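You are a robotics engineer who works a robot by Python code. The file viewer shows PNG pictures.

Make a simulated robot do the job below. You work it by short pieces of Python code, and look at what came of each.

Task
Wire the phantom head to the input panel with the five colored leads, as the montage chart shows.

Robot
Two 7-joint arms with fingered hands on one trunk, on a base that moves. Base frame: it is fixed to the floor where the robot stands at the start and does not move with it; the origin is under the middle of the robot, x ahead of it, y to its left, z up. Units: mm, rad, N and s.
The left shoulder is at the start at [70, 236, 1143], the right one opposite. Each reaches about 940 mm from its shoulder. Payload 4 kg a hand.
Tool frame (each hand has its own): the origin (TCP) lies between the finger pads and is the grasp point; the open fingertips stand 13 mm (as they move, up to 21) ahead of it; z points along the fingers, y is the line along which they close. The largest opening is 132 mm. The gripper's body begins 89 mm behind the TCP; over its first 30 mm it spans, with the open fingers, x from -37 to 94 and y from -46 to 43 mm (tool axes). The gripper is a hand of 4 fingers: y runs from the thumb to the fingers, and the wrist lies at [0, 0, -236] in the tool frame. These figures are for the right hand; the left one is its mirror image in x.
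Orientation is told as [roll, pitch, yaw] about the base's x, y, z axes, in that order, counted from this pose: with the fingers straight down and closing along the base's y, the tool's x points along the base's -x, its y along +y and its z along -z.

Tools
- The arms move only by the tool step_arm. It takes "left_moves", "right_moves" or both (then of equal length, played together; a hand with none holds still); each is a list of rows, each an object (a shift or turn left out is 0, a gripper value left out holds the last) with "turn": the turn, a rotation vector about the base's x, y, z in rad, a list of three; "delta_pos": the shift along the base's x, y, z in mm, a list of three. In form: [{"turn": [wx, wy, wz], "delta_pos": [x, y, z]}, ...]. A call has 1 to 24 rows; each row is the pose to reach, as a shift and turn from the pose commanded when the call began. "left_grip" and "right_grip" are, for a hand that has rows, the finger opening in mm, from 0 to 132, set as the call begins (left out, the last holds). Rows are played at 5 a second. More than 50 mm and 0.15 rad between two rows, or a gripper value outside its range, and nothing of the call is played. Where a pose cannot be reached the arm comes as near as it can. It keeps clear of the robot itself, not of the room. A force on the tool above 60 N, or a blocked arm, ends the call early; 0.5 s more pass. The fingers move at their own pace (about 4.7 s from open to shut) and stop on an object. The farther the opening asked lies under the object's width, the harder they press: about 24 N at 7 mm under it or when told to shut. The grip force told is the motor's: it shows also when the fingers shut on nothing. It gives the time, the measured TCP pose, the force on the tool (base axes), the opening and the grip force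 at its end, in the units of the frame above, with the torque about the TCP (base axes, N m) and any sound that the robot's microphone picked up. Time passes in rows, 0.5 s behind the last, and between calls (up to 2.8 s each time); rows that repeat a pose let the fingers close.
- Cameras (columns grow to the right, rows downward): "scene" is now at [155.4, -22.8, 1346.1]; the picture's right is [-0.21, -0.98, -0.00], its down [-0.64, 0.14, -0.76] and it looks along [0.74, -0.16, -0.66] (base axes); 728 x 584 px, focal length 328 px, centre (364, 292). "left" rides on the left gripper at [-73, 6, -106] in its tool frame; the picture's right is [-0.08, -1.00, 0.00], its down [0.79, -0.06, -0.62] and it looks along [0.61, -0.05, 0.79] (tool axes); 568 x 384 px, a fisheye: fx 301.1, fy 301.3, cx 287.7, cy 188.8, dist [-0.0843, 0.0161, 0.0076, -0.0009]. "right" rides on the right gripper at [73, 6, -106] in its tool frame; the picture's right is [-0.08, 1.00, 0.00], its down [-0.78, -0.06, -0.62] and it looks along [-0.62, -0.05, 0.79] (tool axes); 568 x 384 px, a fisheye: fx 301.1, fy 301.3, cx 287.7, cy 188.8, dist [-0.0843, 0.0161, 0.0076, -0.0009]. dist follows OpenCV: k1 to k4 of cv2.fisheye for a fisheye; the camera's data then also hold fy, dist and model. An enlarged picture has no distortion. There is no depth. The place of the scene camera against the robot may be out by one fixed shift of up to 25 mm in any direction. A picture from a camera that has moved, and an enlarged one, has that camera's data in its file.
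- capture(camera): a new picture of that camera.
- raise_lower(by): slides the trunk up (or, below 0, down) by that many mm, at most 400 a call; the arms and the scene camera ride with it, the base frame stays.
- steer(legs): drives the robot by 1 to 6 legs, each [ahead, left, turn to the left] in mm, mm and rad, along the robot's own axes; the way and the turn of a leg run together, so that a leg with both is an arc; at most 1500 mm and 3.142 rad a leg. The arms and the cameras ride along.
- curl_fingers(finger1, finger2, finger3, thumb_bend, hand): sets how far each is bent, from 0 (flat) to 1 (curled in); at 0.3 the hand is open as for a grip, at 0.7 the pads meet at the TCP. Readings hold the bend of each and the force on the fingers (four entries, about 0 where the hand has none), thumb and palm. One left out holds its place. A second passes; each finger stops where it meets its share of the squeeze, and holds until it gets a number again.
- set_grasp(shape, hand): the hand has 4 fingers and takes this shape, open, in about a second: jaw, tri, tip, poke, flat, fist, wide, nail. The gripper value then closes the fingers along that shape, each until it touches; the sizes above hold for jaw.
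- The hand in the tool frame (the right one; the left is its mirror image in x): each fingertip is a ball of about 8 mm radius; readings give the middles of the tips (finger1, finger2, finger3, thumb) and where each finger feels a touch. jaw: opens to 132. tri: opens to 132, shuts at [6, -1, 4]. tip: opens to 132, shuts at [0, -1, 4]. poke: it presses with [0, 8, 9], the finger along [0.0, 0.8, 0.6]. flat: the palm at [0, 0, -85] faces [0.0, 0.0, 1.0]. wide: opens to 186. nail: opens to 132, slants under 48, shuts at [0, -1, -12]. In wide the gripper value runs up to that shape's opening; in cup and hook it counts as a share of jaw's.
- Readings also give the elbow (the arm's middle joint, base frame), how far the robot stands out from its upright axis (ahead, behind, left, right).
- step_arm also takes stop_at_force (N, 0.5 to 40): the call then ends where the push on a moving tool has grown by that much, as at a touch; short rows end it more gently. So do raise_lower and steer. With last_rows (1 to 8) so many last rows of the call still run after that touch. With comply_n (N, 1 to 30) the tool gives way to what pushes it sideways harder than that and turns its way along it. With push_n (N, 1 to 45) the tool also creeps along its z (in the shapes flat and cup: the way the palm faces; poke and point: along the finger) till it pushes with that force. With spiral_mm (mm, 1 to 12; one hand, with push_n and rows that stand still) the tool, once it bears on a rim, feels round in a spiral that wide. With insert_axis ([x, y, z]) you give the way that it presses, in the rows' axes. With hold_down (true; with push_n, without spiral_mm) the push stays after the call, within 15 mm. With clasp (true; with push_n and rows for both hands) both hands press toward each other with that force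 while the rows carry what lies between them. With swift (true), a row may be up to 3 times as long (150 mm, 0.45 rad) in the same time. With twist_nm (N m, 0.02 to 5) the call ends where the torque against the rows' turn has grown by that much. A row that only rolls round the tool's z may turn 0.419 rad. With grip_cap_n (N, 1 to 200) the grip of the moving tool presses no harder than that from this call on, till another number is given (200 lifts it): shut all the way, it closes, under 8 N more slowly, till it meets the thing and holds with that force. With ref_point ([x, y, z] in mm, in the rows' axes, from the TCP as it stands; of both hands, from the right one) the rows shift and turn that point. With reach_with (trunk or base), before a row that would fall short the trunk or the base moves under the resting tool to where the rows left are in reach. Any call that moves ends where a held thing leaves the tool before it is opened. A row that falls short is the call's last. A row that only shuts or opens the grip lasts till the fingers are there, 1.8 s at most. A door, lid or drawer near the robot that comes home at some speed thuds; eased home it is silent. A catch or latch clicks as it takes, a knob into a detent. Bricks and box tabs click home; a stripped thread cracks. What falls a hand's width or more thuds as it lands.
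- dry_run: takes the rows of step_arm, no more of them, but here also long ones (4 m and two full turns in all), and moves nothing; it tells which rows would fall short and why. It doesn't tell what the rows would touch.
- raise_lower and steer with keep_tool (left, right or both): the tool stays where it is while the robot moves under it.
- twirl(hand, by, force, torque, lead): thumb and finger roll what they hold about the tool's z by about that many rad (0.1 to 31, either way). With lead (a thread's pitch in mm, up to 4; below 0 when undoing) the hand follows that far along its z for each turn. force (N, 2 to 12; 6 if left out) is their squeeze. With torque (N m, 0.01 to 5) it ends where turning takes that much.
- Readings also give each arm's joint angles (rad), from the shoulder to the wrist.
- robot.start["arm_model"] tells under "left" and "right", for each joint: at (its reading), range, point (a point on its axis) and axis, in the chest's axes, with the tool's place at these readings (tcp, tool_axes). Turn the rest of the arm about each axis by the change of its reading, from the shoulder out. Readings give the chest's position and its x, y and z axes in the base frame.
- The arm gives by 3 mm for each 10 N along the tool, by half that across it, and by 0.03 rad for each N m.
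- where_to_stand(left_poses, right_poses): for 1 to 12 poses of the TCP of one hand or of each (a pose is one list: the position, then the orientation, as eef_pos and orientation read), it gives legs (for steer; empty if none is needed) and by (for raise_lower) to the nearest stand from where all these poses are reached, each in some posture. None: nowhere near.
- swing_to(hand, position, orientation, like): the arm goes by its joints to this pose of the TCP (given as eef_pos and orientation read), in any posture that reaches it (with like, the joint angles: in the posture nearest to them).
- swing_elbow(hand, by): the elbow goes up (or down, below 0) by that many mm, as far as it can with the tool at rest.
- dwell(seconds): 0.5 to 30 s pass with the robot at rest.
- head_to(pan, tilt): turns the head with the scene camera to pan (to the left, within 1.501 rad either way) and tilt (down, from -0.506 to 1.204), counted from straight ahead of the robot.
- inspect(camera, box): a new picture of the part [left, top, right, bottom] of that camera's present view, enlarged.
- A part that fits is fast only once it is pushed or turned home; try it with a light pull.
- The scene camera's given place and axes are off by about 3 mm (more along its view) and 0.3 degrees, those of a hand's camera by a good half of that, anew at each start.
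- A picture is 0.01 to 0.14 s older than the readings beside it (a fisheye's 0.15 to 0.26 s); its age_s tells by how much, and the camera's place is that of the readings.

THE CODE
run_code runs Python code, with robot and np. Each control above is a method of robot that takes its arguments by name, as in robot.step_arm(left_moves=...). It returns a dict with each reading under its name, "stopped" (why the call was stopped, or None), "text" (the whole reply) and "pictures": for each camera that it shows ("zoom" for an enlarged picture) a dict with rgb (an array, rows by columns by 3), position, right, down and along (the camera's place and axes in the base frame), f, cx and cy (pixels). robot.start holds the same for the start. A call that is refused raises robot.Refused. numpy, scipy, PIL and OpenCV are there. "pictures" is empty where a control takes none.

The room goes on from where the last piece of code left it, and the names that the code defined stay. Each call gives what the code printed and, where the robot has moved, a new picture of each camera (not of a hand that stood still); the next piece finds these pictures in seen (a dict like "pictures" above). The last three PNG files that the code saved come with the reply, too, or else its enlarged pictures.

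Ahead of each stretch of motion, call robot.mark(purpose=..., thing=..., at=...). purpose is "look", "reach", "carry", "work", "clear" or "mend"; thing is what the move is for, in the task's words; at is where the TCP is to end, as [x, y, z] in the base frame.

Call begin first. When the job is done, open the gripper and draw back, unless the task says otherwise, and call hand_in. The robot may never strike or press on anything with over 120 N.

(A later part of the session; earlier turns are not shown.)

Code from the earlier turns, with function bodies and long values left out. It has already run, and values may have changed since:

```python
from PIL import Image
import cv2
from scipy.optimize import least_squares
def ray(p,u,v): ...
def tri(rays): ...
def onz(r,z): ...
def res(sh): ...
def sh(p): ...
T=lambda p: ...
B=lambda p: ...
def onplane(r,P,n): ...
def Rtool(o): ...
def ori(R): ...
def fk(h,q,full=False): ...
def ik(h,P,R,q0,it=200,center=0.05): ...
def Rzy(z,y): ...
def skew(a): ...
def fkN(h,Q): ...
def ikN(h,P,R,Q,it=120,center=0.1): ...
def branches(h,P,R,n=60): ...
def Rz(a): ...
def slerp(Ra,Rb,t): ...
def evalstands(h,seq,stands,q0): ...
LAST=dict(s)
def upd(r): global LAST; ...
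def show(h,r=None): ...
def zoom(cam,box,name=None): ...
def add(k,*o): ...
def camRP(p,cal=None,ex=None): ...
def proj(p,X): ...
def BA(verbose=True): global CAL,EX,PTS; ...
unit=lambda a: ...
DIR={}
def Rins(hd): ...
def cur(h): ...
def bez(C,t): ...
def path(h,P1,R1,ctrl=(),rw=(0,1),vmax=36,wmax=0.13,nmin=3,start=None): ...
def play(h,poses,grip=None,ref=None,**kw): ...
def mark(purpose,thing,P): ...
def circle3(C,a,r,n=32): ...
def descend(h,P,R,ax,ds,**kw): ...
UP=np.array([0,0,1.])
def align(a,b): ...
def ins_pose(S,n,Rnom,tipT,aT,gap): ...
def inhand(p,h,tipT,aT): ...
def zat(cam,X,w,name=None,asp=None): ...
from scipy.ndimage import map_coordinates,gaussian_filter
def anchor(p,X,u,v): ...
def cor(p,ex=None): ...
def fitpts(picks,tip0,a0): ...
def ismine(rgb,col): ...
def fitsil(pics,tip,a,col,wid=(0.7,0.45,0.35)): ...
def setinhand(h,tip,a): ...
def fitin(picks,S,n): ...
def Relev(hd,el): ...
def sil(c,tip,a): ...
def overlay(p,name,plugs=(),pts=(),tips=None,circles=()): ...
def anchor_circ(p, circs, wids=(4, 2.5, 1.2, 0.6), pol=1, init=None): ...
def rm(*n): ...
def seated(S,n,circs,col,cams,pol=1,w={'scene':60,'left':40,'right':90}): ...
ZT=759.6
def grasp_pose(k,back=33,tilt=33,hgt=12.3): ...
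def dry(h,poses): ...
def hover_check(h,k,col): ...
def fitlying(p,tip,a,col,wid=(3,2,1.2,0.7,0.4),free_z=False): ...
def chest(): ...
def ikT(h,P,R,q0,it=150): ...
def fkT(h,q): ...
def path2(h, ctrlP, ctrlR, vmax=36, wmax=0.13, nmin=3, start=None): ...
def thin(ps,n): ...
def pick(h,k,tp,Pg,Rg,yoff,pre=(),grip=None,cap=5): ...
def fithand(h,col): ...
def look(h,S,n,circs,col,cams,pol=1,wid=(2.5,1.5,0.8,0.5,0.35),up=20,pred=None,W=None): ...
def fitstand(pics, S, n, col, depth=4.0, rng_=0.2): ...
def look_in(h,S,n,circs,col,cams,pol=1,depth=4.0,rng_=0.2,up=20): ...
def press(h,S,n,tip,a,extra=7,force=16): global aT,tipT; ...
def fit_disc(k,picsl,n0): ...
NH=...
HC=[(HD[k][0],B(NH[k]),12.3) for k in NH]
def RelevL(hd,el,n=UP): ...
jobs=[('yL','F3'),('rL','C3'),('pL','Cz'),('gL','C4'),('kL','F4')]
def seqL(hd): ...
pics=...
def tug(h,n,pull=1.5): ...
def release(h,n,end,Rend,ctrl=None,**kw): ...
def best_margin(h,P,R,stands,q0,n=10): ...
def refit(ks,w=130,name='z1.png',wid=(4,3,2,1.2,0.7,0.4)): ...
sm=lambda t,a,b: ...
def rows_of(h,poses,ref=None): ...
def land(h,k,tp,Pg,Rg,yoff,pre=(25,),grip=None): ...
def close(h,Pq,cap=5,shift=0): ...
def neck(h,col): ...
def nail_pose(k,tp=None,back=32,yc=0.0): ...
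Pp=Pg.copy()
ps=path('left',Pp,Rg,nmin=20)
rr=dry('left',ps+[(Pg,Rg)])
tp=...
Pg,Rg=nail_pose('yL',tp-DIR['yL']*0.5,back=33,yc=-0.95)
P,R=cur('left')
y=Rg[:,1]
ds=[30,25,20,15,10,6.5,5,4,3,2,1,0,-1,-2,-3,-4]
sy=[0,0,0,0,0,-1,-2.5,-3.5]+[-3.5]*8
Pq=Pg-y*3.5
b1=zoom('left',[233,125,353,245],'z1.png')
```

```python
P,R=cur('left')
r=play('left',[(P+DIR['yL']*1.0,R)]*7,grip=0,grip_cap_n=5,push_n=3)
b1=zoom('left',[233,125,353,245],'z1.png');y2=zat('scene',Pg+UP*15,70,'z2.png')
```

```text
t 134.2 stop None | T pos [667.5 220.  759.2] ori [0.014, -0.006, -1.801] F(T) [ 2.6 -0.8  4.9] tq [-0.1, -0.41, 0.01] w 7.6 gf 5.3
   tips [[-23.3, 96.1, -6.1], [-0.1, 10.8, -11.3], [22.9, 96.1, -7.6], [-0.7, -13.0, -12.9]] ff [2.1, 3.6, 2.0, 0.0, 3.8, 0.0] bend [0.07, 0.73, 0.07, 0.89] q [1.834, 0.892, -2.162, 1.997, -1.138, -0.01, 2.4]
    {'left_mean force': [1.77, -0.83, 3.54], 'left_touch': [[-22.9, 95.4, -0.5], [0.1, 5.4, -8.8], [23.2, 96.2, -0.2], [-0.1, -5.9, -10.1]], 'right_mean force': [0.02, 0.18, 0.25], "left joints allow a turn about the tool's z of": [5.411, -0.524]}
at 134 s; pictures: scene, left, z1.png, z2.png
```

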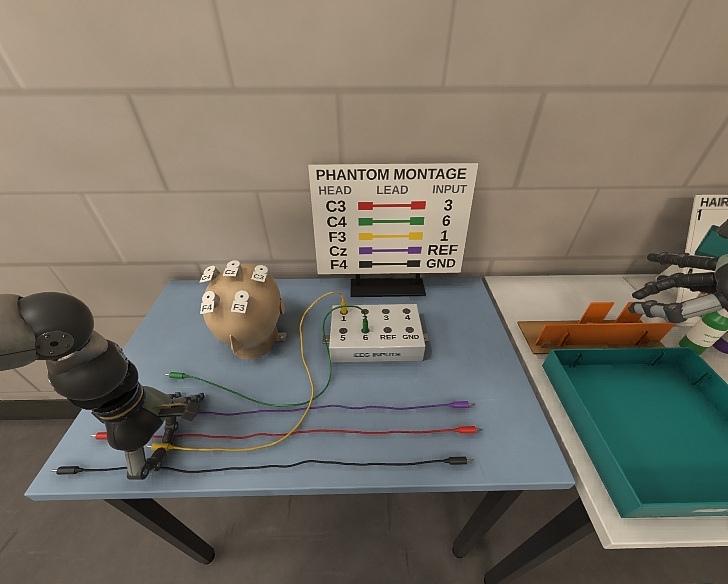

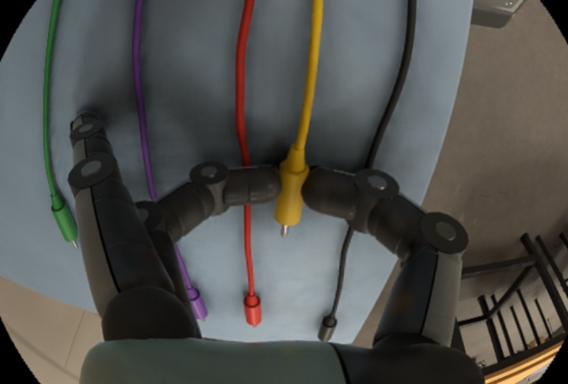

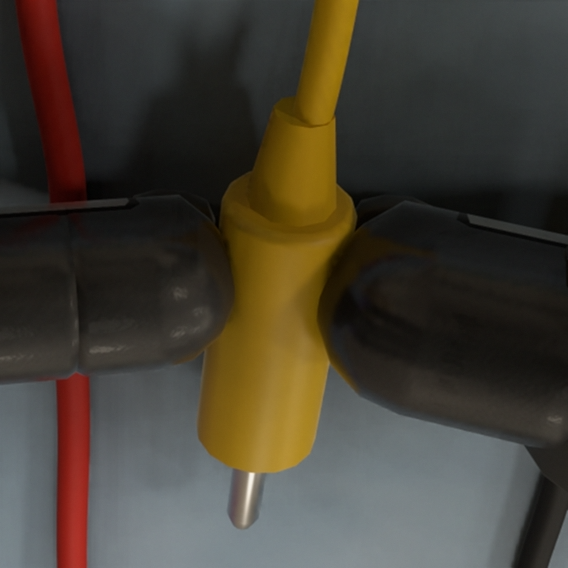

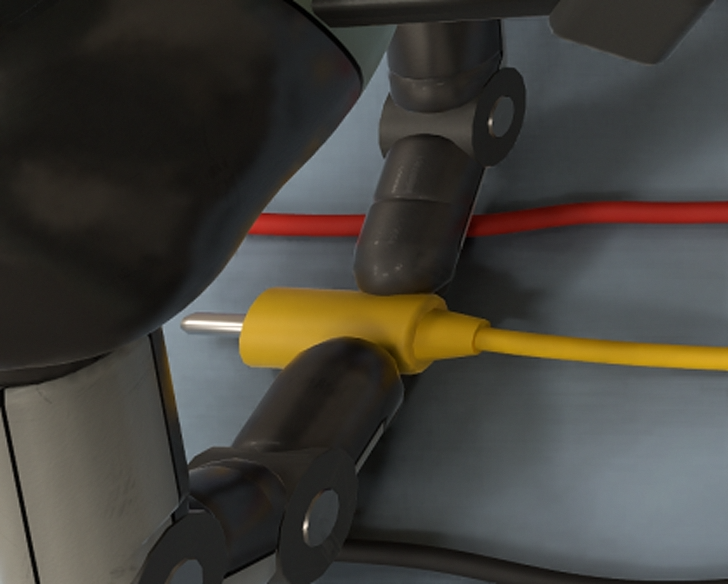

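```python
P,R=cur('left');tipT=np.array([35,-0.5,-6.5]);aT=np.array([1.,0,0])
mark('carry','yellow lead, head end to F3',T(PTS['F3'])+NH['F3']*32)
r=play('left',[(P+UP*d,R) for d in(2,6,12,18,22)])
def fithand(h,col,box=[228,125,348,245]):
    p=zoom(h,box);tip,a=inhand(p,h,tipT,aT)
    tip,a=fitsil([p],tip,a,col,wid=(2,1.2,0.7,0.4));overlay(p,'z1.png',[(tip,a)])
    out=setinhand(h,T(tip),T(a));print(out);return out
HOLD=None
tipT,aT=fithand('left','y')
```

```text
t 135.6 stop None | T pos [666.3 219.7 778.5] ori [-0.001, -0.005, -1.801] F(T) [ 0.2  0.  -0.5] tq [0.01, 0.01, -0.01] w 7.6 gf 4.8
   tips [[-23.4, 91.9, -3.2], [-0.1, 10.8, -11.3], [23.9, 91.1, -3.7], [-0.7, -13.0, -12.9]] ff [0.1, 3.6, 0.0, 0.0, 3.8, 0.1] bend [0.11, 0.73, 0.11, 0.89] q [1.871, 0.895, -2.14, 2.011, -1.189, 0.035, 2.414]
    {'left_touch': [None, [-0.4, 5.4, -8.6], None, [-0.3, -6.1, -9.7]], "left joints allow a turn about the tool's z of": [5.411, -0.524]}
edges [46] med 0.086 dr [0.083 0.046 0.272] moved [1.37 0.65 0.68] [ 0.031 -0.002  0.001]
(array([35.692,  0.849, -7.185]), array([ 1.   ,  0.031, -0.001]))
at 136 s; pictures: scene, left, z1.png
```

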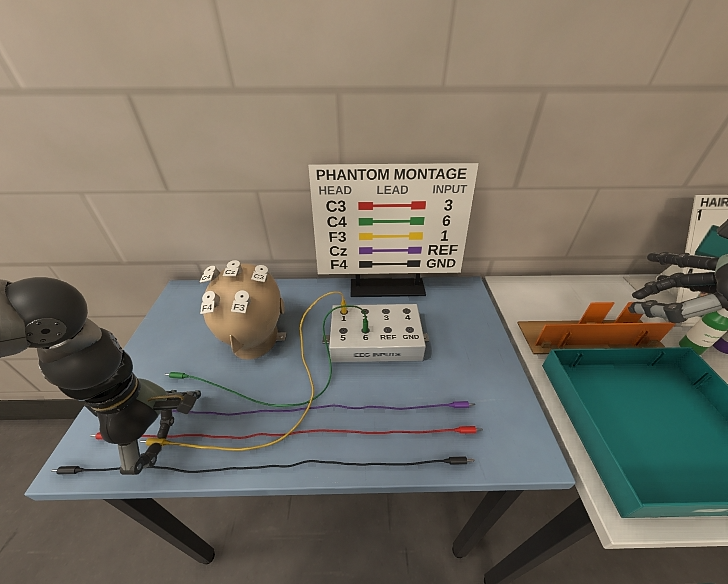

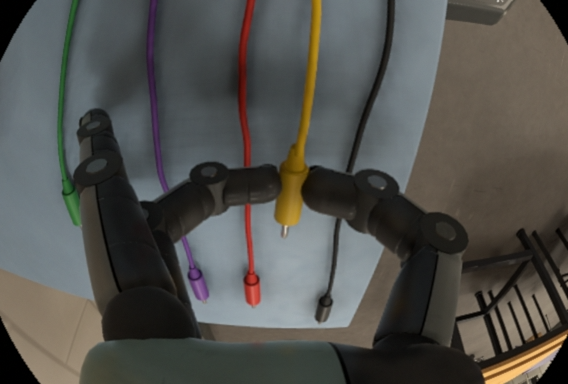

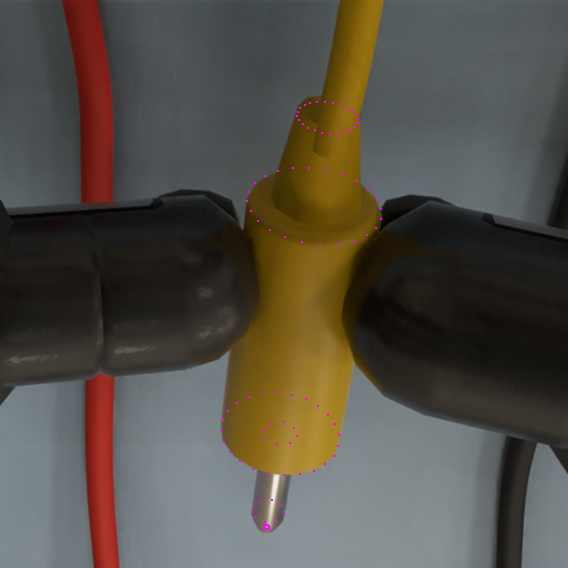

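```python
P,R=cur('left')
r=play('left',[(P+UP*d,R) for d in(1,2,3,4,5,6)],grip=0,grip_cap_n=20)
tipT,aT=fithand('left','y')
```

```text
t 137.1 stop None | T pos [666.5 221.  785.6] ori [-0.002, -0.007, -1.8] F(T) [ 0.1 -0.2  0. ] tq [-0.02, -0.02, 0.01] w 5.1 gf 20.0
   tips [[-22.7, 78.7, 2.2], [-0.5, 10.1, -11.3], [23.5, 82.6, 1.5], [0.1, -11.2, -13.2]] ff [0.0, 15.9, 0.1, 0.0, 16.5, 0.1] bend [0.25, 0.74, 0.21, 0.89] q [1.883, 0.902, -2.133, 2.016, -1.201, 0.045, 2.414]
    {'left_touch': [None, [-0.3, 5.2, -9.6], None, [0.0, -5.8, -11.0]], "left joints allow a turn about the tool's z of": [5.411, -0.524]}
edges [24] med 0.07 dr [ 0.009 -0.002  0.108] moved [-1.06 -1.36 -0.47] [ 0.003 -0.     0.004]
(array([34.299, -0.16 , -6.704]), array([ 0.999,  0.034, -0.005]))
at 137 s; pictures: scene, left, z1.png
```

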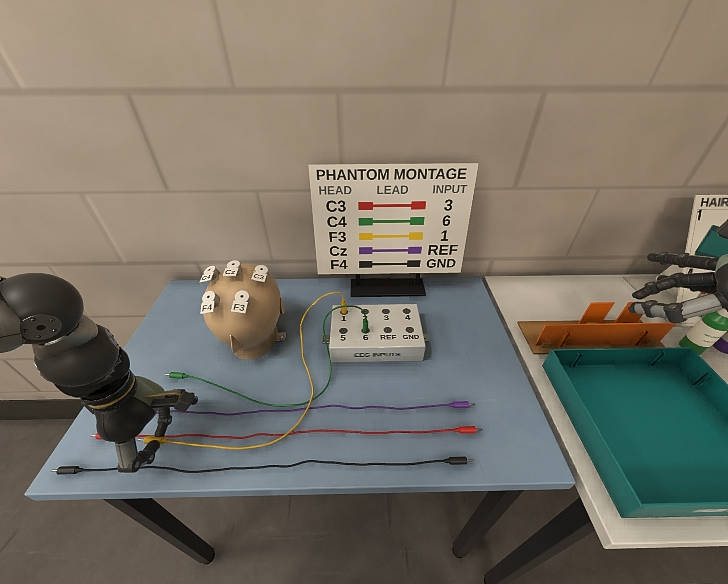

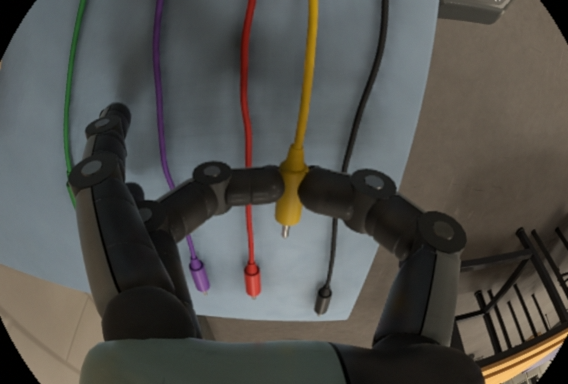

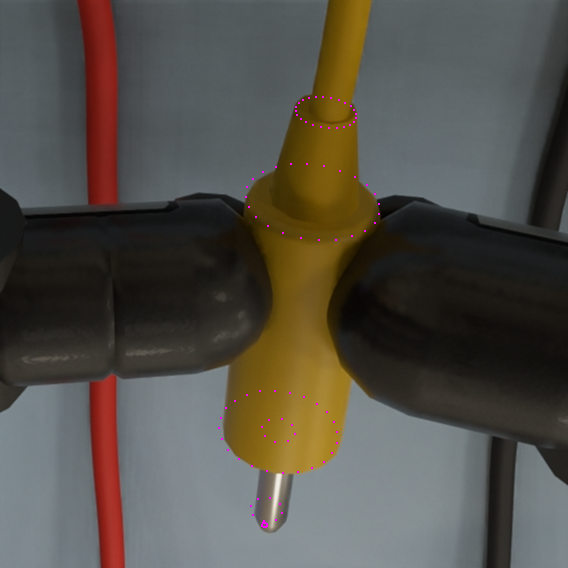

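```python
tipT=np.array([35.0,0.2,-6.9]);aT=unit([1,0.025,0])
def handpts(h):
    m=1 if h=='left' else -1;pts=[]
    def chain(js,rs):
        for (a,ra),(b,rb) in zip(zip(js[:-1],rs[:-1]),zip(js[1:],rs[1:])):
            for t in np.linspace(0,1,7): pts.append(np.r_[np.array(a)*(1-t)+np.array(b)*t,ra*(1-t)+rb*t])
    for x in(-23,23):
        chain([[x,31,-88],[x,62,-54],[x,85,-30],[x,102,-11]],[11,11,10.5,8]);chain([[x,31,-88],[x,59,-51],[x,71,-21],[x,79,3]],[11,11,10.5,8])
    chain([[0,31,-88],[0,52,-46],[0,35,-16],[0,10,-11]],[11,11,10.5,8]);chain([[0,-33,-85],[0,-56,-44],[0,-36,-17],[0,-12,-13]],[13,13,11.5,9])
    for x in np.linspace(-25,25,5):
        for y in np.linspace(-34,31,6):
            for z in(-99,-115,-130): pts.append([x,y,z,13])
    for z in(-160,-190,-236): pts.append([0,0,z,38])
    pts.append([-73*m,6,-110,22]);pts.append([-50*m,6,-110,12])
    return np.array(pts,float)
def headpts():
    out=[]
    for th_ in np.linspace(0,1.9,24):
        for ph in np.linspace(0,2*np.pi,72,endpoint=False): out.append([925+100*np.sin(th_)*np.cos(ph),122+77*np.sin(th_)*np.sin(ph),870+75*np.cos(th_)])
    for k,n in NH.items():
        C=T(PTS[k]);f=unit(np.array([-1,0,0])+n*n[0]);g=np.cross(n,f)
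        for d in(0,8,16):
            for rr in(6,12.5): out+=list(circle3(C-n*d,n,rr,20))
        for a in np.linspace(10,36,7):
            for b in np.linspace(-12.5,12.5,6): out.append(C+f*a+g*b-n*0.5)
    return np.array(out)
HP=headpts()
def plugpts(C,n,L=50): return np.vstack([circle3(C+n*d,n,6 if d<=28 else (3.5 if d<38 else 2),10) for d in np.arange(0,L+1,4)])
from scipy.spatial import cKDTree
def clearance(h,P,R,pts):
    H=handpts(h);d,_=cKDTree(pts).query(P+H[:,:3]@R.T);c=d-H[:,3];i=c.argmin();return c[i],H[i,:3]
done=[]
for k,sk in jobs:
    n=NH[sk];S=T(PTS[sk]);out=[]
    for hd in range(-15,106,15):
        Pi,Ri=ins_pose(S,n,RelevL(hd,0,n),tipT,aT,-14)
        c1_=clearance('left',Pi,Ri,HP)[0];c2_=clearance('left',Pi,Ri,np.vstack([plugpts(T(PTS[j]),NH[j]) for j in done]))[0] if done else 99
        c,M=chest();mg=best_margin('left',Pi,Ri,[(c[0],c[1],c[2],0.19)],[1.4,0.9,-1.5,1.1,-1.0,1.0,2.2],n=30)[0]
        out.append(f'{hd}:{c1_:.0f}/{c2_:.0f}/{mg:.2f}')
    print(sk,'  '.join(out));done.append(sk)
```

```text
F3 -15:-2/99/0.47  0:-2/99/0.74  15:-1/99/0.91  30:-0/99/0.87  45:2/99/0.72  60:1/99/0.63  75:-0/99/0.58  90:-2/99/0.59  105:-2/99/0.62
C3 -15:7/27/-0.35  0:6/12/0.28  15:3/0/0.64  30:-1/-3/0.71  45:-2/-10/0.70  60:-6/-9/0.68  75:-9/-10/0.61  90:-10/-9/0.64  105:-9/-10/0.56
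Cz -15:12/47/-0.70  0:11/47/-0.10  15:11/38/0.47  30:9/25/0.70  45:3/11/0.65  60:1/5/0.77  75:-0/0/0.62  90:-1/-8/0.61  105:-3/-11/0.64
C4 -15:12/45/-1.29  0:11/48/-0.58  15:11/46/0.07  30:11/41/0.52  45:11/33/0.68  60:11/24/0.54  75:-4/15/0.66  90:-7/6/0.62  105:-7/-5/0.64
F4 -15:-0/-10/-0.32  0:4/-9/0.32  15:4/-8/0.61  30:6/-5/0.84  45:11/14/0.85  60:12/32/0.77  75:12/24/0.65  90:12/14/0.60  105:12/1/0.57
at 137 s; pictures: none, as the robot has not moved
```

```python
def carry_head(sk,hd,via,gap=12,done=(),go=True,vmax=30,wmax=0.12,**kw):
    global S,n,Pi,Ri
    n=NH[sk];S=T(PTS[sk]);P,R=cur('left')
    Pi,Ri=ins_pose(S,n,RelevL(hd,0,n),tipT,aT,gap)
    for sc in(1,1.1,1.2,1.24):
        ps=path2('left',[P+[0,0,170],np.array(via,float),Pi+n*110,Pi],[R,slerp(R,Ri,.6),Ri,Ri],vmax=vmax*sc,wmax=wmax*sc)
        if len(ps)<=24: break
    ob=np.vstack([HP]+[plugpts(T(PTS[j]),NH[j],60) for j in done])
    cl=[round(clearance('left',p_,R_,ob)[0]) for p_,R_ in ps];print(len(ps),cl)
    rr=dry('left',thin(ps,23)+[(Pi-n*(gap+20),Ri)])
    if go and rr['text'].startswith('every') and min(cl)>8 and len(ps)<=24:
        r=play('left',ps,**kw);print(Pi-cur('left')[0]);return r
def lookH(col,wid=(2.5,1.5,0.8,0.5,0.35),pred=None):
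    global pics
    pics=[zat('left',S+n*18,190),zat('scene',S+n*15,56)]
    for c in pics: anchor_head(c)
    t0,a0=inhand(pics[0],'left',tipT,aT);t0=t0+pics[0]['dpos']
    tip,a=fitsil(pics,*(pred or (t0,a0)),col,wid=wid);e=T(tip)-S
    print('tip-S',e.round(2),'along',(e@n).round(2),'lat',(e-n*(e@n)).round(2),'axis',T(a),'err deg',np.degrees(np.arccos(-T(a)@n)).round(1))
    for c,nm in zip(pics,('z1.png','z2.png')): overlay(c,nm,[(tip,a)],circles=HC+[(B(S),B(n),2.0)])
    return T(tip),T(a)
def anchor_head(p,wids=(4,2.5,1.2,0.6),init=None):
    L=gaussian_filter(cv2.cvtColor(p['rgb'],cv2.COLOR_RGB2LAB).astype(float),(1,1,0));H,W=L.shape[:2]
    hsv=cv2.cvtColor(p['rgb'],cv2.COLOR_RGB2HSV).astype(float)
    p['dpos']=np.zeros(3) if init is None else np.array(init,float);d0=p['dpos'].copy()
    X=np.vstack([circle3(C,m,rr,72)[:-1] for C,m,rr in HC]);N=np.vstack([(circle3(C,m,rr,72)[:-1]-C)/rr for C,m,rr in HC]);A=np.repeat([m for _,m,_ in HC],72,0)
    for wmm in wids:
        c=cor(p);U=proj(c,X);V=proj(c,X+N)-U;Tn=proj(c,X+np.cross(A,N)*0.1)-U;nn=np.c_[Tn[:,1],-Tn[:,0]];nn/=np.linalg.norm(nn,axis=1)[:,None];nn*=np.sign((nn*V).sum(1))[:,None]
        sc=c['f']/((X-c['position'])@c['along']);V=nn*sc[:,None];ts=np.linspace(-wmm,wmm,61);G=U[:,None]+V[:,None]*ts[None,:,None]
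        val=np.stack([map_coordinates(L[:,:,i],[G[...,1]-.5,G[...,0]-.5],order=1,mode='nearest') for i in range(3)],-1);k=max(1,int(0.25/(ts[1]-ts[0])))
        g=np.linalg.norm(val[:,2*k:]-val[:,:-2*k],axis=-1);Gi=G[:,k:-k]-V[:,None]*0.6
        wh=(map_coordinates(hsv[:,:,1],[Gi[...,1]-.5,Gi[...,0]-.5],order=1,mode='nearest')<62)&(map_coordinates(hsv[:,:,2],[Gi[...,1]-.5,Gi[...,0]-.5],order=1,mode='nearest')>85)
        g=np.minimum(g,14+0.1*g)*wh;j=g.argmax(1);Ue=U+V*ts[k:-k][j][:,None];Uo=Ue+V*0.8
        ok=(j>0)&(j<g.shape[1]-1)&(g.max(1)>4)&(Ue[:,0]>3)&(Ue[:,0]<W-3)&(Ue[:,1]>3)&(Ue[:,1]<H-3)&(sc>0)&(map_coordinates(hsv[:,:,2],[Uo[:,1]-.5,Uo[:,0]-.5],order=1,mode='nearest')>60)
        m=nn/sc[:,None];dp=p['dpos'].copy();f=lambda x:np.r_[((proj(c,X-x)-Ue)*m).sum(1)[ok],(dp+x-d0)*0.08]
        r=least_squares(f,np.zeros(3),loss='cauchy',f_scale=max(0.12,wmm*0.15));p['dpos']=dp+r.x
    e=np.abs(f(r.x)[:-3]);print(p['cam'],'anchor',T(p['dpos']).round(2),'inliers',(e<0.2).sum(),'of',ok.sum())
r=carry_head('F3',48,[730,130,1080])
if r and r['stopped'] is None: tip,a=lookH('y')
```

```text
22 [84, 76, 67, 59, 44, 45, 60, 72, 80, 87, 95, 102, 107, 110, 111, 110, 105, 96, 79, 52, 33, 25]
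every row is in reach
t 142.0 stop None | T pos [840.9  76.9 984.4] ori [2.0, -1.141, -2.929] F(T) [ 0.2  0.5 -0.8] tq [0.02, 0.01, 0.02] w 5.1 gf 20.3
   tips [[-22.8, 78.4, 4.7], [-0.5, 10.1, -11.3], [22.9, 82.0, 2.3], [0.1, -11.2, -13.2]] ff [0.0, 15.8, 0.0, 0.0, 16.5, 0.0] bend [0.27, 0.74, 0.22, 0.89] q [1.358, 1.065, -2.009, 1.911, 0.689, 0.215, 2.48]
    {'left_touch': [None, [0.1, 5.0, -10.4], None, [-0.4, -5.9, -11.3]], "left joints allow a turn about the tool's z of": [5.585, -0.524]}
[1.666 2.118 1.543]
left anchor [-2.86 -1.25  1.34] inliers 38 of 48
scene anchor [ 1.5   0.52 -0.5 ] inliers 46 of 65
edges [48, 40] med 0.144 dr [-0.011  0.013  0.128] moved [ 0.06  0.49 -0.36] [-0.021  0.015 -0.006]
tip-S [-9.25 -5.05 10.23] along 13.8 lat [-3.76 -2.54 -2.18] axis [ 0.377  0.198 -0.905] err deg 1.6
at 142 s; pictures: scene, left, z1.png, z2.png
```

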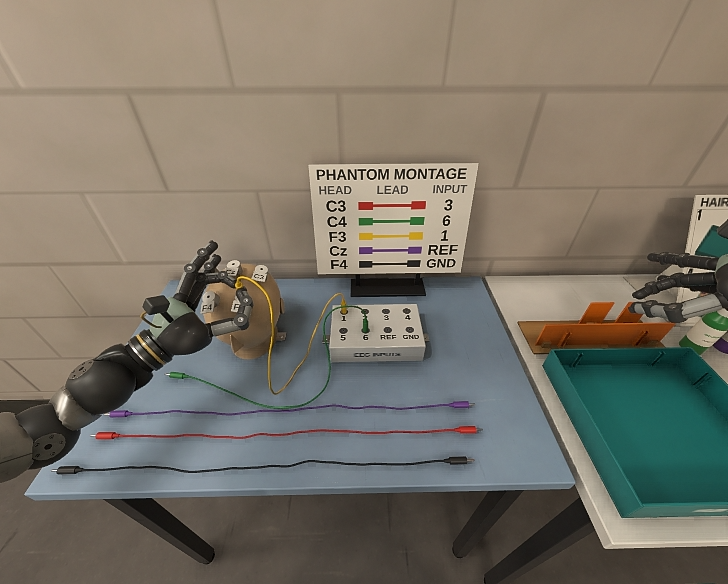

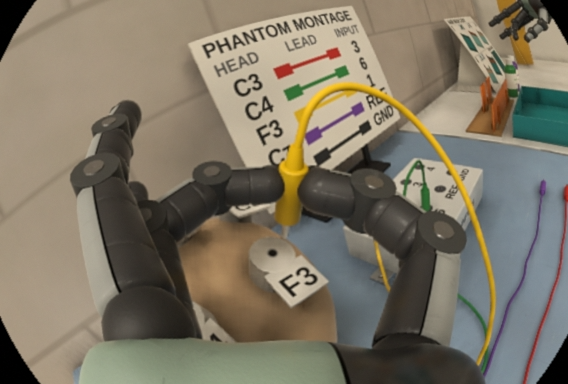

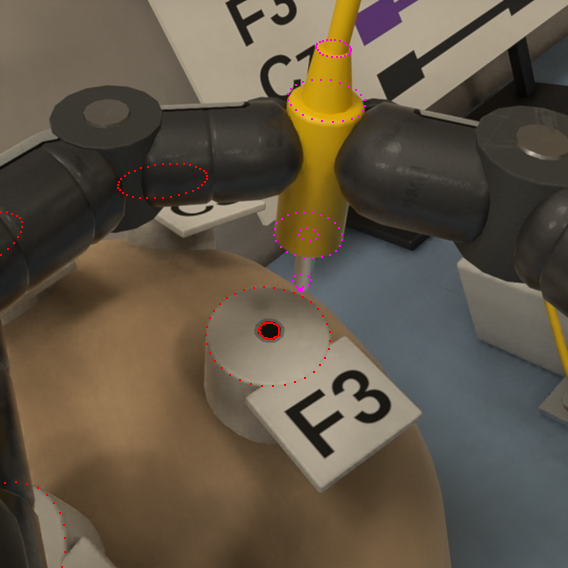

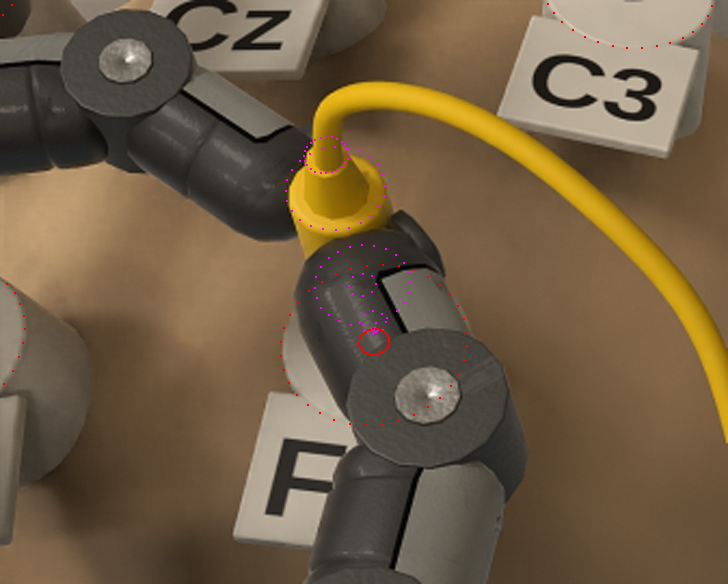

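```python
def fitsil(pics,tip,a,col,wid=(0.7,0.45,0.35),picks=(),wa=4):
    labs=[gaussian_filter(cv2.cvtColor(p['rgb'],cv2.COLOR_RGB2LAB).astype(float),(1,1,0)) for p in pics];cs_=[cor(p) for p in pics]
    tip0=tip.copy();a00=a.copy();PR=[(ray(cor(p),u,v),b) for p,b,u,v in picks]
    for wmm in wid:
        E=[]
        for p,c,L in zip(pics,cs_,labs):
            X,N,K=sil(c,tip,a);U=proj(c,X);V=proj(c,X+N)-U;sc=np.linalg.norm(V,axis=1)
            ts=np.linspace(-wmm,wmm,29);G=U[:,None]+V[:,None]*ts[None,:,None]
            val=np.stack([map_coordinates(L[:,:,i],[G[...,1]-.5,G[...,0]-.5],order=1,mode='nearest') for i in range(3)],-1)
            g=np.linalg.norm(val[:,4:]-val[:,:-4],axis=-1)/(ts[4]-ts[0])/sc[:,None];j=g.argmax(1);tb=ts[2:-2][j]
            Ue=U+V*tb[:,None];Ui=Ue-V*0.7;Uo=Ue+V*0.7
            px=lambda Q:np.stack([map_coordinates(p['rgb'][:,:,i].astype(float),[Q[:,1]-.5,Q[:,0]-.5],order=1,mode='nearest') for i in range(3)],-1)
            pi,po=px(Ui),px(Uo);mi,mo=ismine(pi,col),ismine(po,col);H,W=p['rgb'].shape[:2]
            if col=='y': mi&=pi.max(1)>70
            ok=(j>0)&(j<24)&(g.max(1)>2)&np.where(K==1,~mi&~mo&(pi.max(1)>80)&(p['cam']!=HOLD)&(wmm<1),mi&~mo)&(Ue[:,0]>3)&(Ue[:,0]<W-3)&(Ue[:,1]>3)&(Ue[:,1]<H-3)
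            E.append((Ue,V/sc[:,None]**2,ok,K));p['edges']=Ue[ok]
        e1=unit(np.cross(a,[0.3,0.9,0.1]));e2=np.cross(a,e1)
        def f(x):
            aa=unit(a+x[3]*e1+x[4]*e2);out=[]
            for c,(Ue,m,ok,K) in zip(cs_,E):
                X,N,_=sil(c,x[:3],aa);out+=list((((proj(c,X)-Ue)*m).sum(1)+np.r_[x[5:8],x[5]][K])[ok])
            for (o,d),b in PR:
                e=x[:3]-aa*b-o;out+=list(np.tile((e-d*(e@d))*0.7,12))
            return np.r_[out,(x[:3]-tip0)*0.1,np.tile((aa-a00)*4,max(1,wa//4)),x[5:8]*0.3]
        r=least_squares(f,np.r_[tip,0,0,0,0,0],loss='cauchy',f_scale=max(0.12,wmm*0.2));tip=r.x[:3];a=unit(a+r.x[3]*e1+r.x[4]*e2)
    print('edges',[int(e[2].sum()) for e in E],'med',np.median(np.abs(f(r.x))).round(3),'dr',r.x[5:8],'moved',T(tip-tip0).round(2),T(a-a00))
    return tip,a
def lookH(col,wid=(2.0,1.2,0.8,0.5,0.35),pred=None,picks=None,new=True):
    global pics
    if new:
        wide=zat('scene',T(PTS['Cz'])+[-35,0,-8],92);anchor_head(wide,wids=(1.5,0.9,0.6))
        pics=[zat('left',S+n*16,160),zat('scene',S+n*20,50)];anchor_head(pics[0]);pics[1]['dpos']=wide['dpos']
    t0,a0=inhand(pics[0],'left',tipT0,aT0);t0=t0+pics[0]['dpos']
    tip,a=fitsil(pics,*(pred or (t0,a0)),col,wid=wid,picks=[(pics[i],b,u,v) for i,b,u,v in (picks or [])],wa=16);e=T(tip)-S
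    print('tip-S',e.round(2),'along',(e@n).round(2),'lat',(e-n*(e@n)).round(2),'axis',T(a),'err deg',np.degrees(np.arccos(-T(a)@n)).round(1))
    for c,nm in zip(pics,('z1.png','z2.png')): overlay(c,nm,[(tip,a)],circles=HC+[(B(S),B(n),2.0)])
    return T(tip),T(a)
tipT0,aT0=tipT.copy(),aT.copy()
def approach(h,tip,a,gap=2.0):
    global tipT,aT,Pi,Ri
    tipT,aT=setinhand(h,tip,a);P,R=cur(h);Pi,Ri=ins_pose(S,n,R,tipT,aT,0);d0=(tip-S)@n
    r=descend(h,Pi,Ri,n,[gap+(d0-gap)*f for f in(0.8,0.5,0.2,0.03,0)]);print(Pi+n*gap-cur(h)[0]);return r
r=approach('left',tip,a)
tip,a=lookH('y')
```

```text
t 143.0 stop None | T pos [850.6  83.5 976.3] ori [2.053, -1.13, -2.985] F(T) [-0.4 -0.4 -1. ] tq [-0.01, 0.01, 0.02] w 5.1 gf 19.8
   tips [[-22.8, 78.4, 4.7], [-0.5, 10.1, -11.3], [22.9, 82.0, 2.3], [0.1, -11.2, -13.2]] ff [0.0, 15.9, 0.0, 0.1, 16.4, 0.0] bend [0.27, 0.74, 0.22, 0.89] q [1.346, 1.025, -2.033, 1.836, 0.756, 0.255, 2.51]
    {'left_touch': [None, [-0.5, 6.0, -10.9], None, [0.2, -5.5, -11.3]], "left joints allow a turn about the tool's z of": [5.585, -0.524]}
[-2.041 -1.424 -0.339]
scene anchor [0.33 0.2  0.4 ] inliers 168 of 211
left anchor [-2.2  -0.09  1.57] inliers 30 of 38
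edges [33, 32] med 0.11 dr [-0.098  0.027 -0.158] moved [-1.84 -1.38 -0.49] [-0.022  0.005 -0.009]
tip-S [-0.1   0.21  2.21] along 1.99 lat [0.7  0.57 0.42] axis [ 0.393  0.169 -0.904] err deg 0.9
at 143 s; pictures: scene, left, z1.png, z2.png
```

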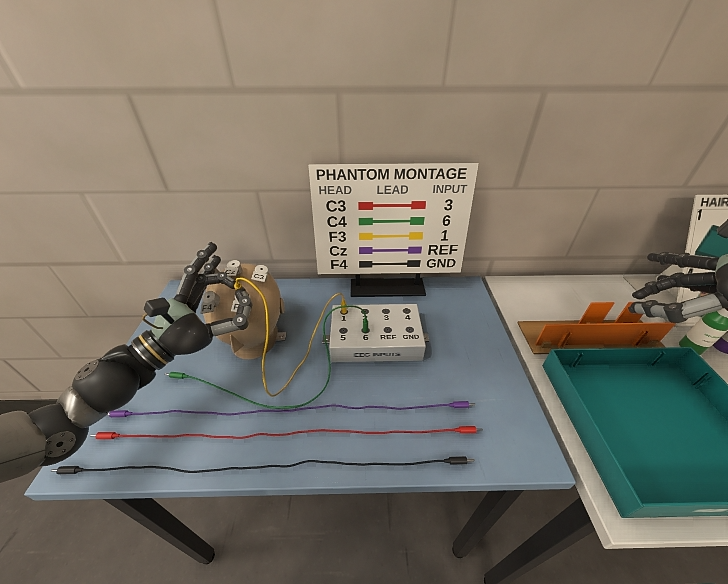

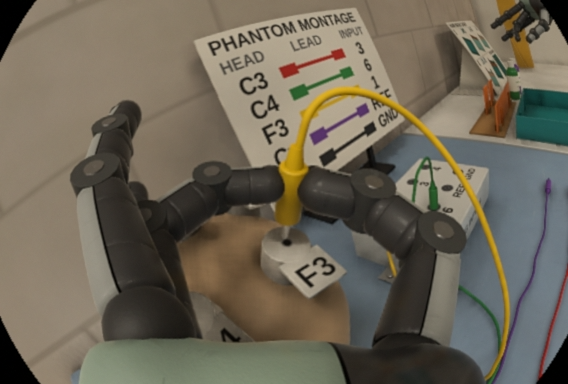

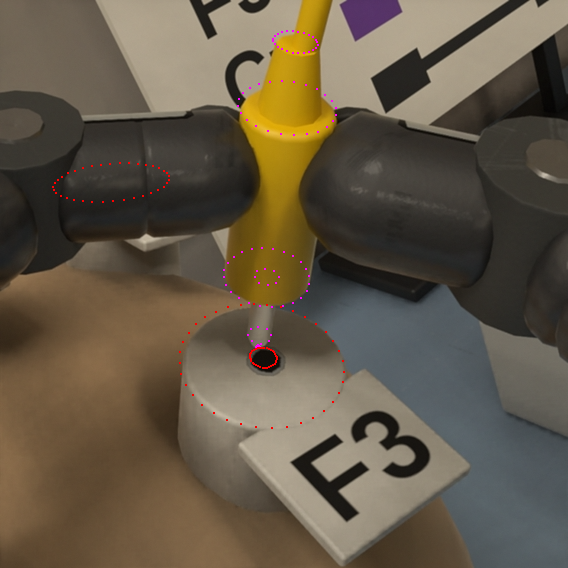

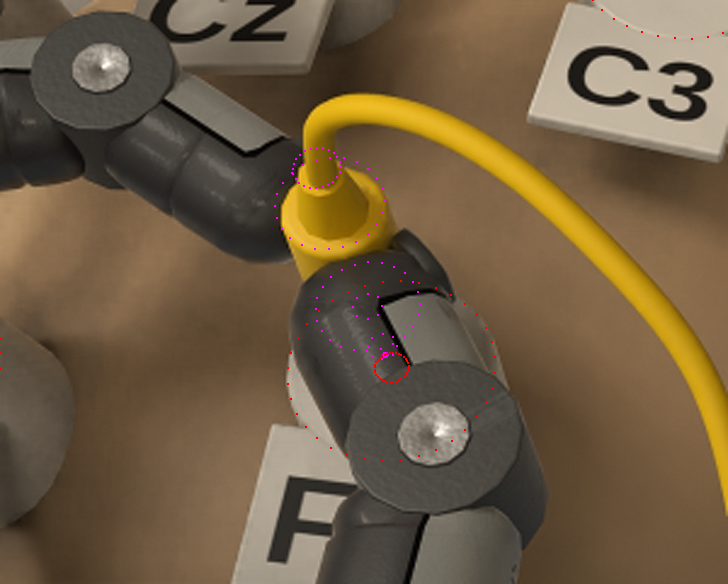

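```python
def reanchor(p,X,u,v):
    o,d=ray(cor(p),u,v);e=B(X)-o;p['dpos']=p.get('dpos',0)+e-d*(e@d);return T(p['dpos'])
print(reanchor(pics[0],S,265,359.5))
tip,a=lookH('y',picks=[(0,0,260.5,348),(0,42,288,112),(0,51,296,44),(1,42,334,210),(1,51,320,174)],new=False,wid=(1.2,0.8,0.5,0.35))
print('in hand',setinhand('left',tip-T(pics[0]['dpos']),a))
```

```text
[-1.971 -0.083  1.852]
edges [32, 27] med 0.069 dr [ 0.057 -0.204  0.11 ] moved [-1.56 -1.72 -1.11] [-0.016 -0.002 -0.008]
tip-S [ 0.41 -0.12  1.88] along 1.55 lat [1.03 0.16 0.49] axis [ 0.4    0.162 -0.902] err deg 1.2
in hand (array([35.125, -2.363, -7.025]), array([ 1.   ,  0.011, -0.011]))
at 143 s; pictures: z1.png, z2.png
```

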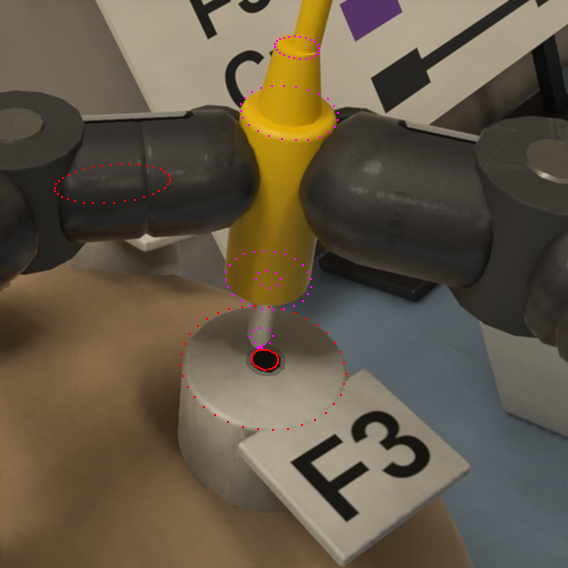

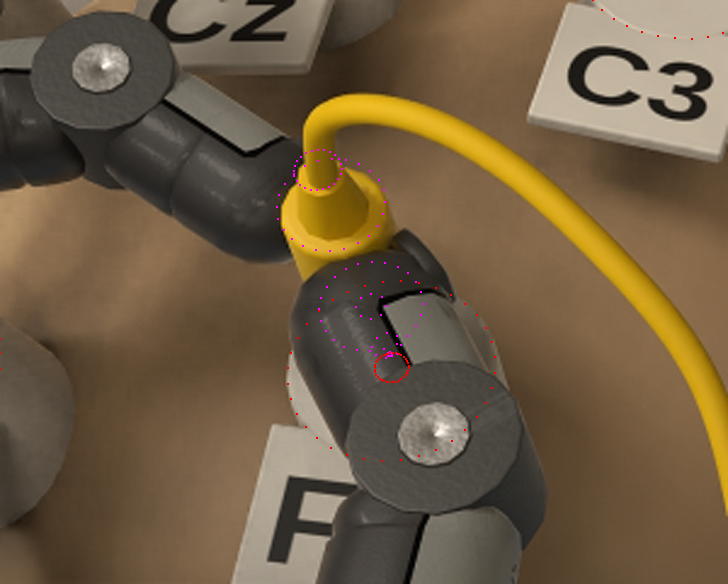

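```python
def sync(h):
    p=robot.capture(camera=h)['pictures'][h];R=Rtool(LAST[h+'_orientation'])
    P=np.array(p['position'])-R@np.array([73 if h=='right' else -73,6,-106.]);d=T(P-np.array(LAST[h+'_eef_pos']));LAST[h+'_eef_pos']=P.tolist();return d
def start_in(h,tip,a,depth=6.5):
    global tipT,aT,Pi,Ri
    sync(h);tipT,aT=setinhand(h,tip,a);P,R=cur(h);Pi,Ri=ins_pose(S,n,R,tipT,aT,0);d0=(tip-S)@n
    ds=[d0-0.1,d0-0.4,min(d0-1,0.7),-0.5]+list(np.arange(-2,-depth-0.01,-1.5))+[-depth]*2
    r=descend(h,Pi,Ri,n,ds,stop_at_force=7);sync(h);F=T(r.get(h+'_mean force',r[h+'_force']))
    print('hand depth',((Pi-cur(h)[0])@n).round(1),'Fn',(F@n).round(1),'Flat',(F-n*(F@n)).round(1));return r
mark('work','yellow lead, press its plug into F3',cur('left')[0]-n*15)
r=start_in('left',tip,unit(a-n))
tip,a=lookH('y')
```

```text
t 145.2 stop None | T pos [850.6  83.5 971. ] ori [2.035, -1.126, -2.969] F(T) [-0.7  0.2  2. ] tq [0.02, 0.02, 0.01] w 5.0 gf 20.0
   tips [[-22.8, 78.4, 4.7], [-0.5, 10.1, -11.3], [22.9, 82.0, 2.3], [0.1, -11.2, -13.2]] ff [0.1, 15.9, 0.0, 0.0, 16.3, 0.0] bend [0.27, 0.74, 0.22, 0.89] q [1.335, 1.018, -2.032, 1.82, 0.756, 0.262, 2.505]
    {'left_mean force': [-1.32, -0.42, 2.42], 'left_touch': [None, [0.0, 5.4, -10.2], None, [0.1, -5.1, -11.0]], 'right_mean force': [-0.19, 0.24, 0.32], "left joints allow a turn about the tool's z of": [5.585, -0.524]}
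hand depth 3.5 Fn 2.8 Flat [-0.1 -0.2 -0.1]
scene anchor [ 1.06  0.49 -0.01] inliers 159 of 179
left anchor [-2.84 -0.69  1.06] inliers 25 of 30
edges [51, 23] med 0.04 dr [0.006 0.079 0.206] moved [ 0.77  0.32 -0.77] [-0.009  0.006 -0.003]
tip-S [ 1.83  1.06 -4.26] along -4.75 lat [-0.07  0.2   0.01] axis [ 0.407  0.178 -0.896] err deg 0.6
at 145 s; pictures: scene, left, z1.png, z2.png
```

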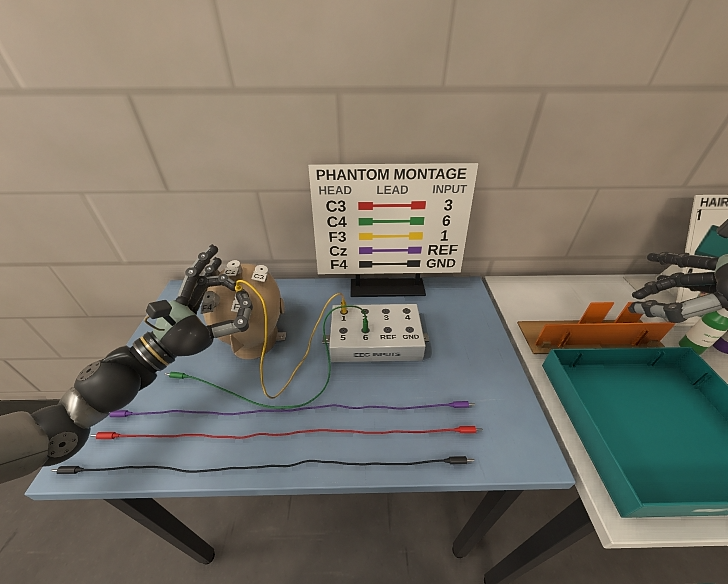

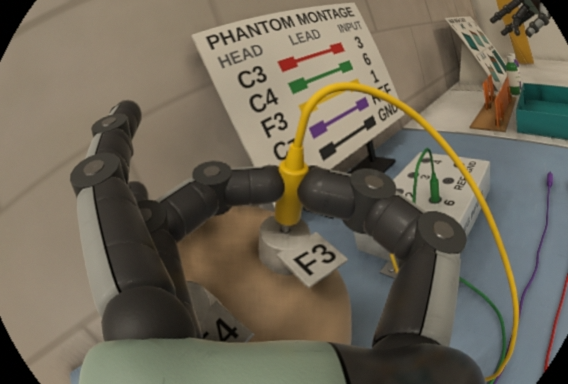

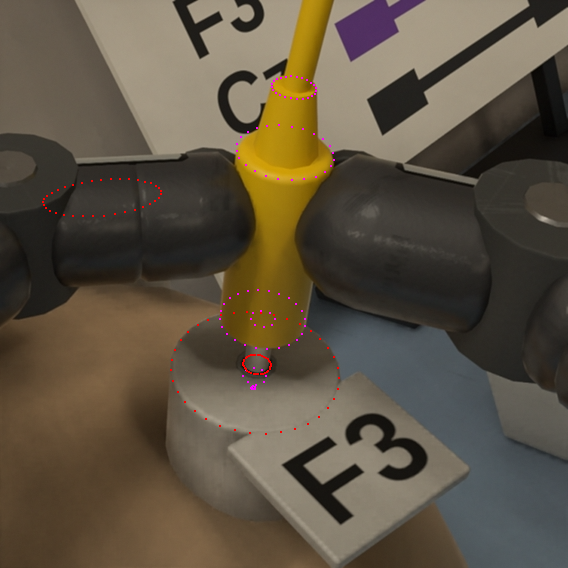

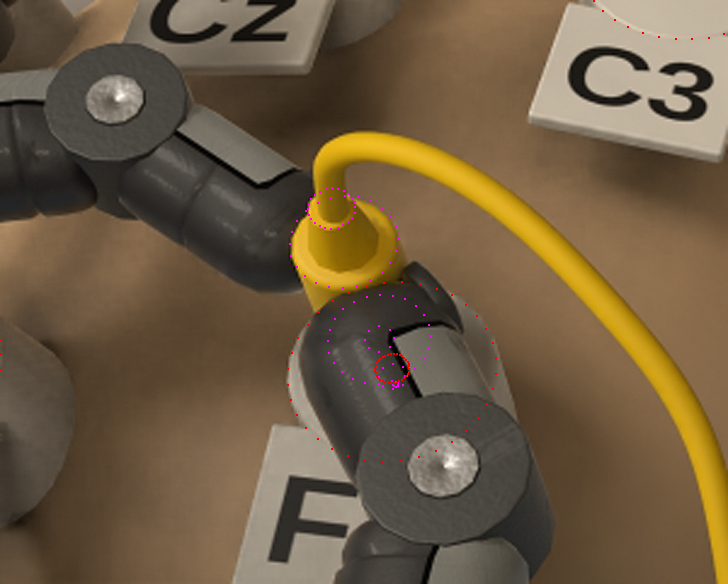

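```python
def home(h,dist=14,force=13):
    P,R=cur(h)
    r=play(h,[(P-n*d,R) for d in list(np.arange(1.5,dist,1.5))+[dist]*3],stop_at_force=force);F=T(r.get(h+'_mean force',r[h+'_force']))
    print('moved',((P-cur(h)[0])@n).round(1),'Fn',(F@n).round(1),'Flat',(F-n*(F@n)).round(1),'heard',r.get('heard'));return r
r=home('left')
tip,a=lookH('y',pred=(B(S-n*13.5),B(-n)))
```

```text
t 147.8 stop None | T pos [855.1  85.  961.1] ori [2.038, -1.122, -2.971] F(T) [-6.9 -2.   9.3] tq [0.16, 0.08, 0.07] w 5.0 gf 20.0
   tips [[-22.8, 78.4, 4.7], [-0.5, 10.1, -11.3], [22.9, 82.0, 2.3], [0.1, -11.2, -13.2]] ff [0.0, 15.7, 0.8, 0.0, 17.7, 0.1] bend [0.27, 0.74, 0.22, 0.89] q [1.307, 0.995, -2.019, 1.777, 0.771, 0.279, 2.513]
    {'left_mean force': [-6.02, -0.32, 8.97], 'left_touch': [None, [0.1, 5.2, -9.8], [31.8, 53.8, -48.9], [0.1, -6.6, -10.9]], 'right_mean force': [0.06, -0.21, 0.01], "left joints allow a turn about the tool's z of": [5.585, -0.524], 'heard': 'snap'}
moved 10.7 Fn 10.7 Flat [-1.6  0.5 -0.6] heard snap
scene anchor [0.58 0.31 0.24] inliers 157 of 182
left anchor [-2.59  0.77  1.05] inliers 43 of 50
edges [44, 26] med 0.051 dr [ 0.048 -0.063  0.139] moved [ 0.49  0.22 -0.93] [ 0.    -0.005 -0.001]
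tip-S [  5.86   2.68 -13.07] along -14.58 lat [0.06 0.03 0.03] axis [ 0.398  0.177 -0.9  ] err deg 0.3
at 148 s; pictures: scene, left, z1.png, z2.png
```

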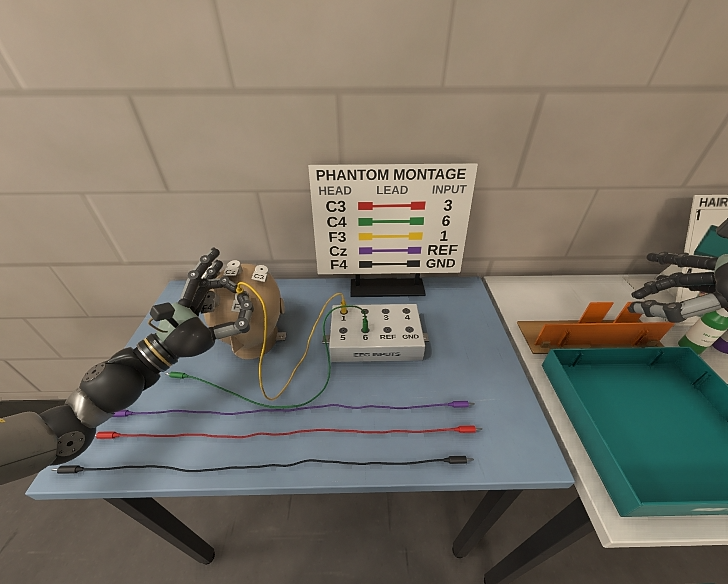

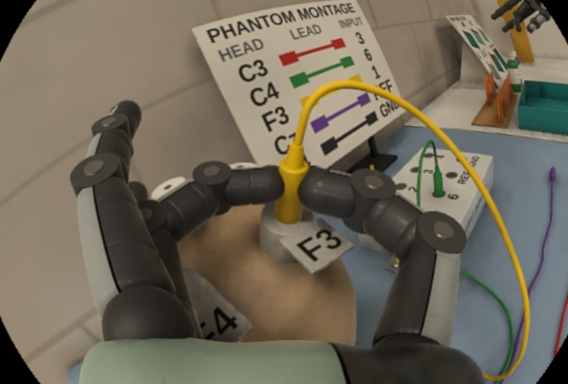

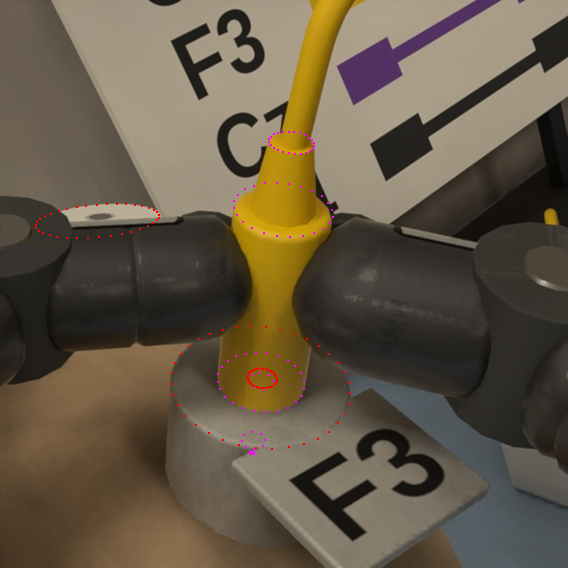

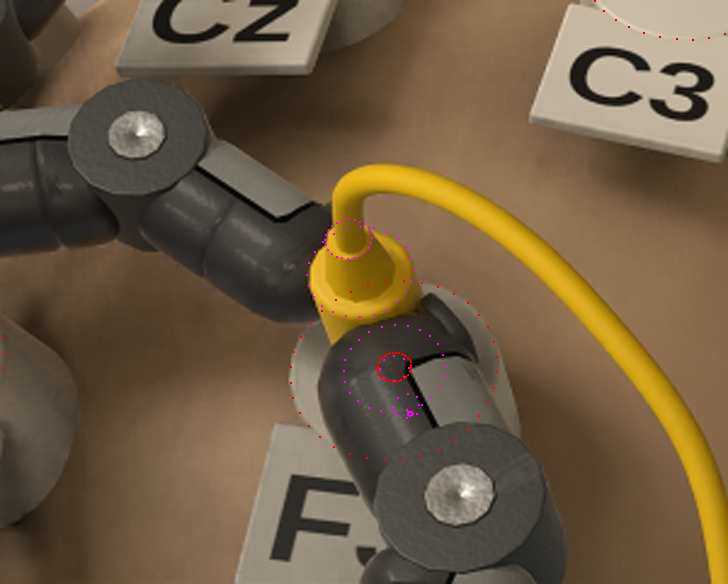

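```python
def tug(h,pull=2.0,k=1.9):
    P,R=cur(h);F=T(LAST[h+'_mean force']);Fn=F@n;d=n*(Fn+pull)/k+(F-n*Fn)*0.25
    r=play(h,[(P+d*f,R) for f in(0.35,0.7,0.9,1,1,1)]);Fn=T(r[h+'_mean force'])@n;print('pull',Fn.round(1),'moved',((cur(h)[0]-P)@n).round(1));return Fn
mark('work','yellow lead, light pull on its plug in F3',cur('left')[0]+n)
Fn=tug('left')
tip,a=lookH('y',pred=(B(S-n*13.8),B(-n)))
rm('z2.png')
refit(['gL','pL','rL','kL'],150,'z3.png') if False else None
```

```text
t 149.1 stop None | T pos [855.5  85.4 961.6] ori [2.032, -1.129, -2.964] F(T) [-1.1 -0.6 -0.5] tq [-0.02, 0.01, 0.05] w 5.1 gf 20.2
   tips [[-22.8, 78.4, 4.7], [-0.5, 10.1, -11.3], [22.9, 82.0, 2.3], [0.1, -11.2, -13.2]] ff [0.0, 15.7, 0.1, 0.0, 17.5, 0.0] bend [0.27, 0.74, 0.22, 0.89] q [1.312, 1.004, -2.019, 1.791, 0.761, 0.274, 2.508]
    {'left_mean force': [-1.5, -0.98, 0.66], 'left_touch': [None, [-0.2, 5.0, -10.5], None, [-1.4, -6.3, -10.8]], 'right_mean force': [-0.14, -0.07, -0.32], "left joints allow a turn about the tool's z of": [5.585, -0.524]}
pull 1.3 moved 0.2
scene anchor [0.35 0.27 0.43] inliers 158 of 185
left anchor [-3.94  0.46  1.68] inliers 43 of 53
edges [41, 25] med 0.083 dr [0.06  0.273 0.149] moved [ 0.21  0.13 -0.8 ] [-0.    -0.004 -0.001]
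tip-S [  5.7    2.64 -13.2 ] along -14.62 lat [-0.12 -0.02 -0.06] axis [ 0.398  0.178 -0.9  ] err deg 0.2
at 149 s; pictures: scene, z1.png
```

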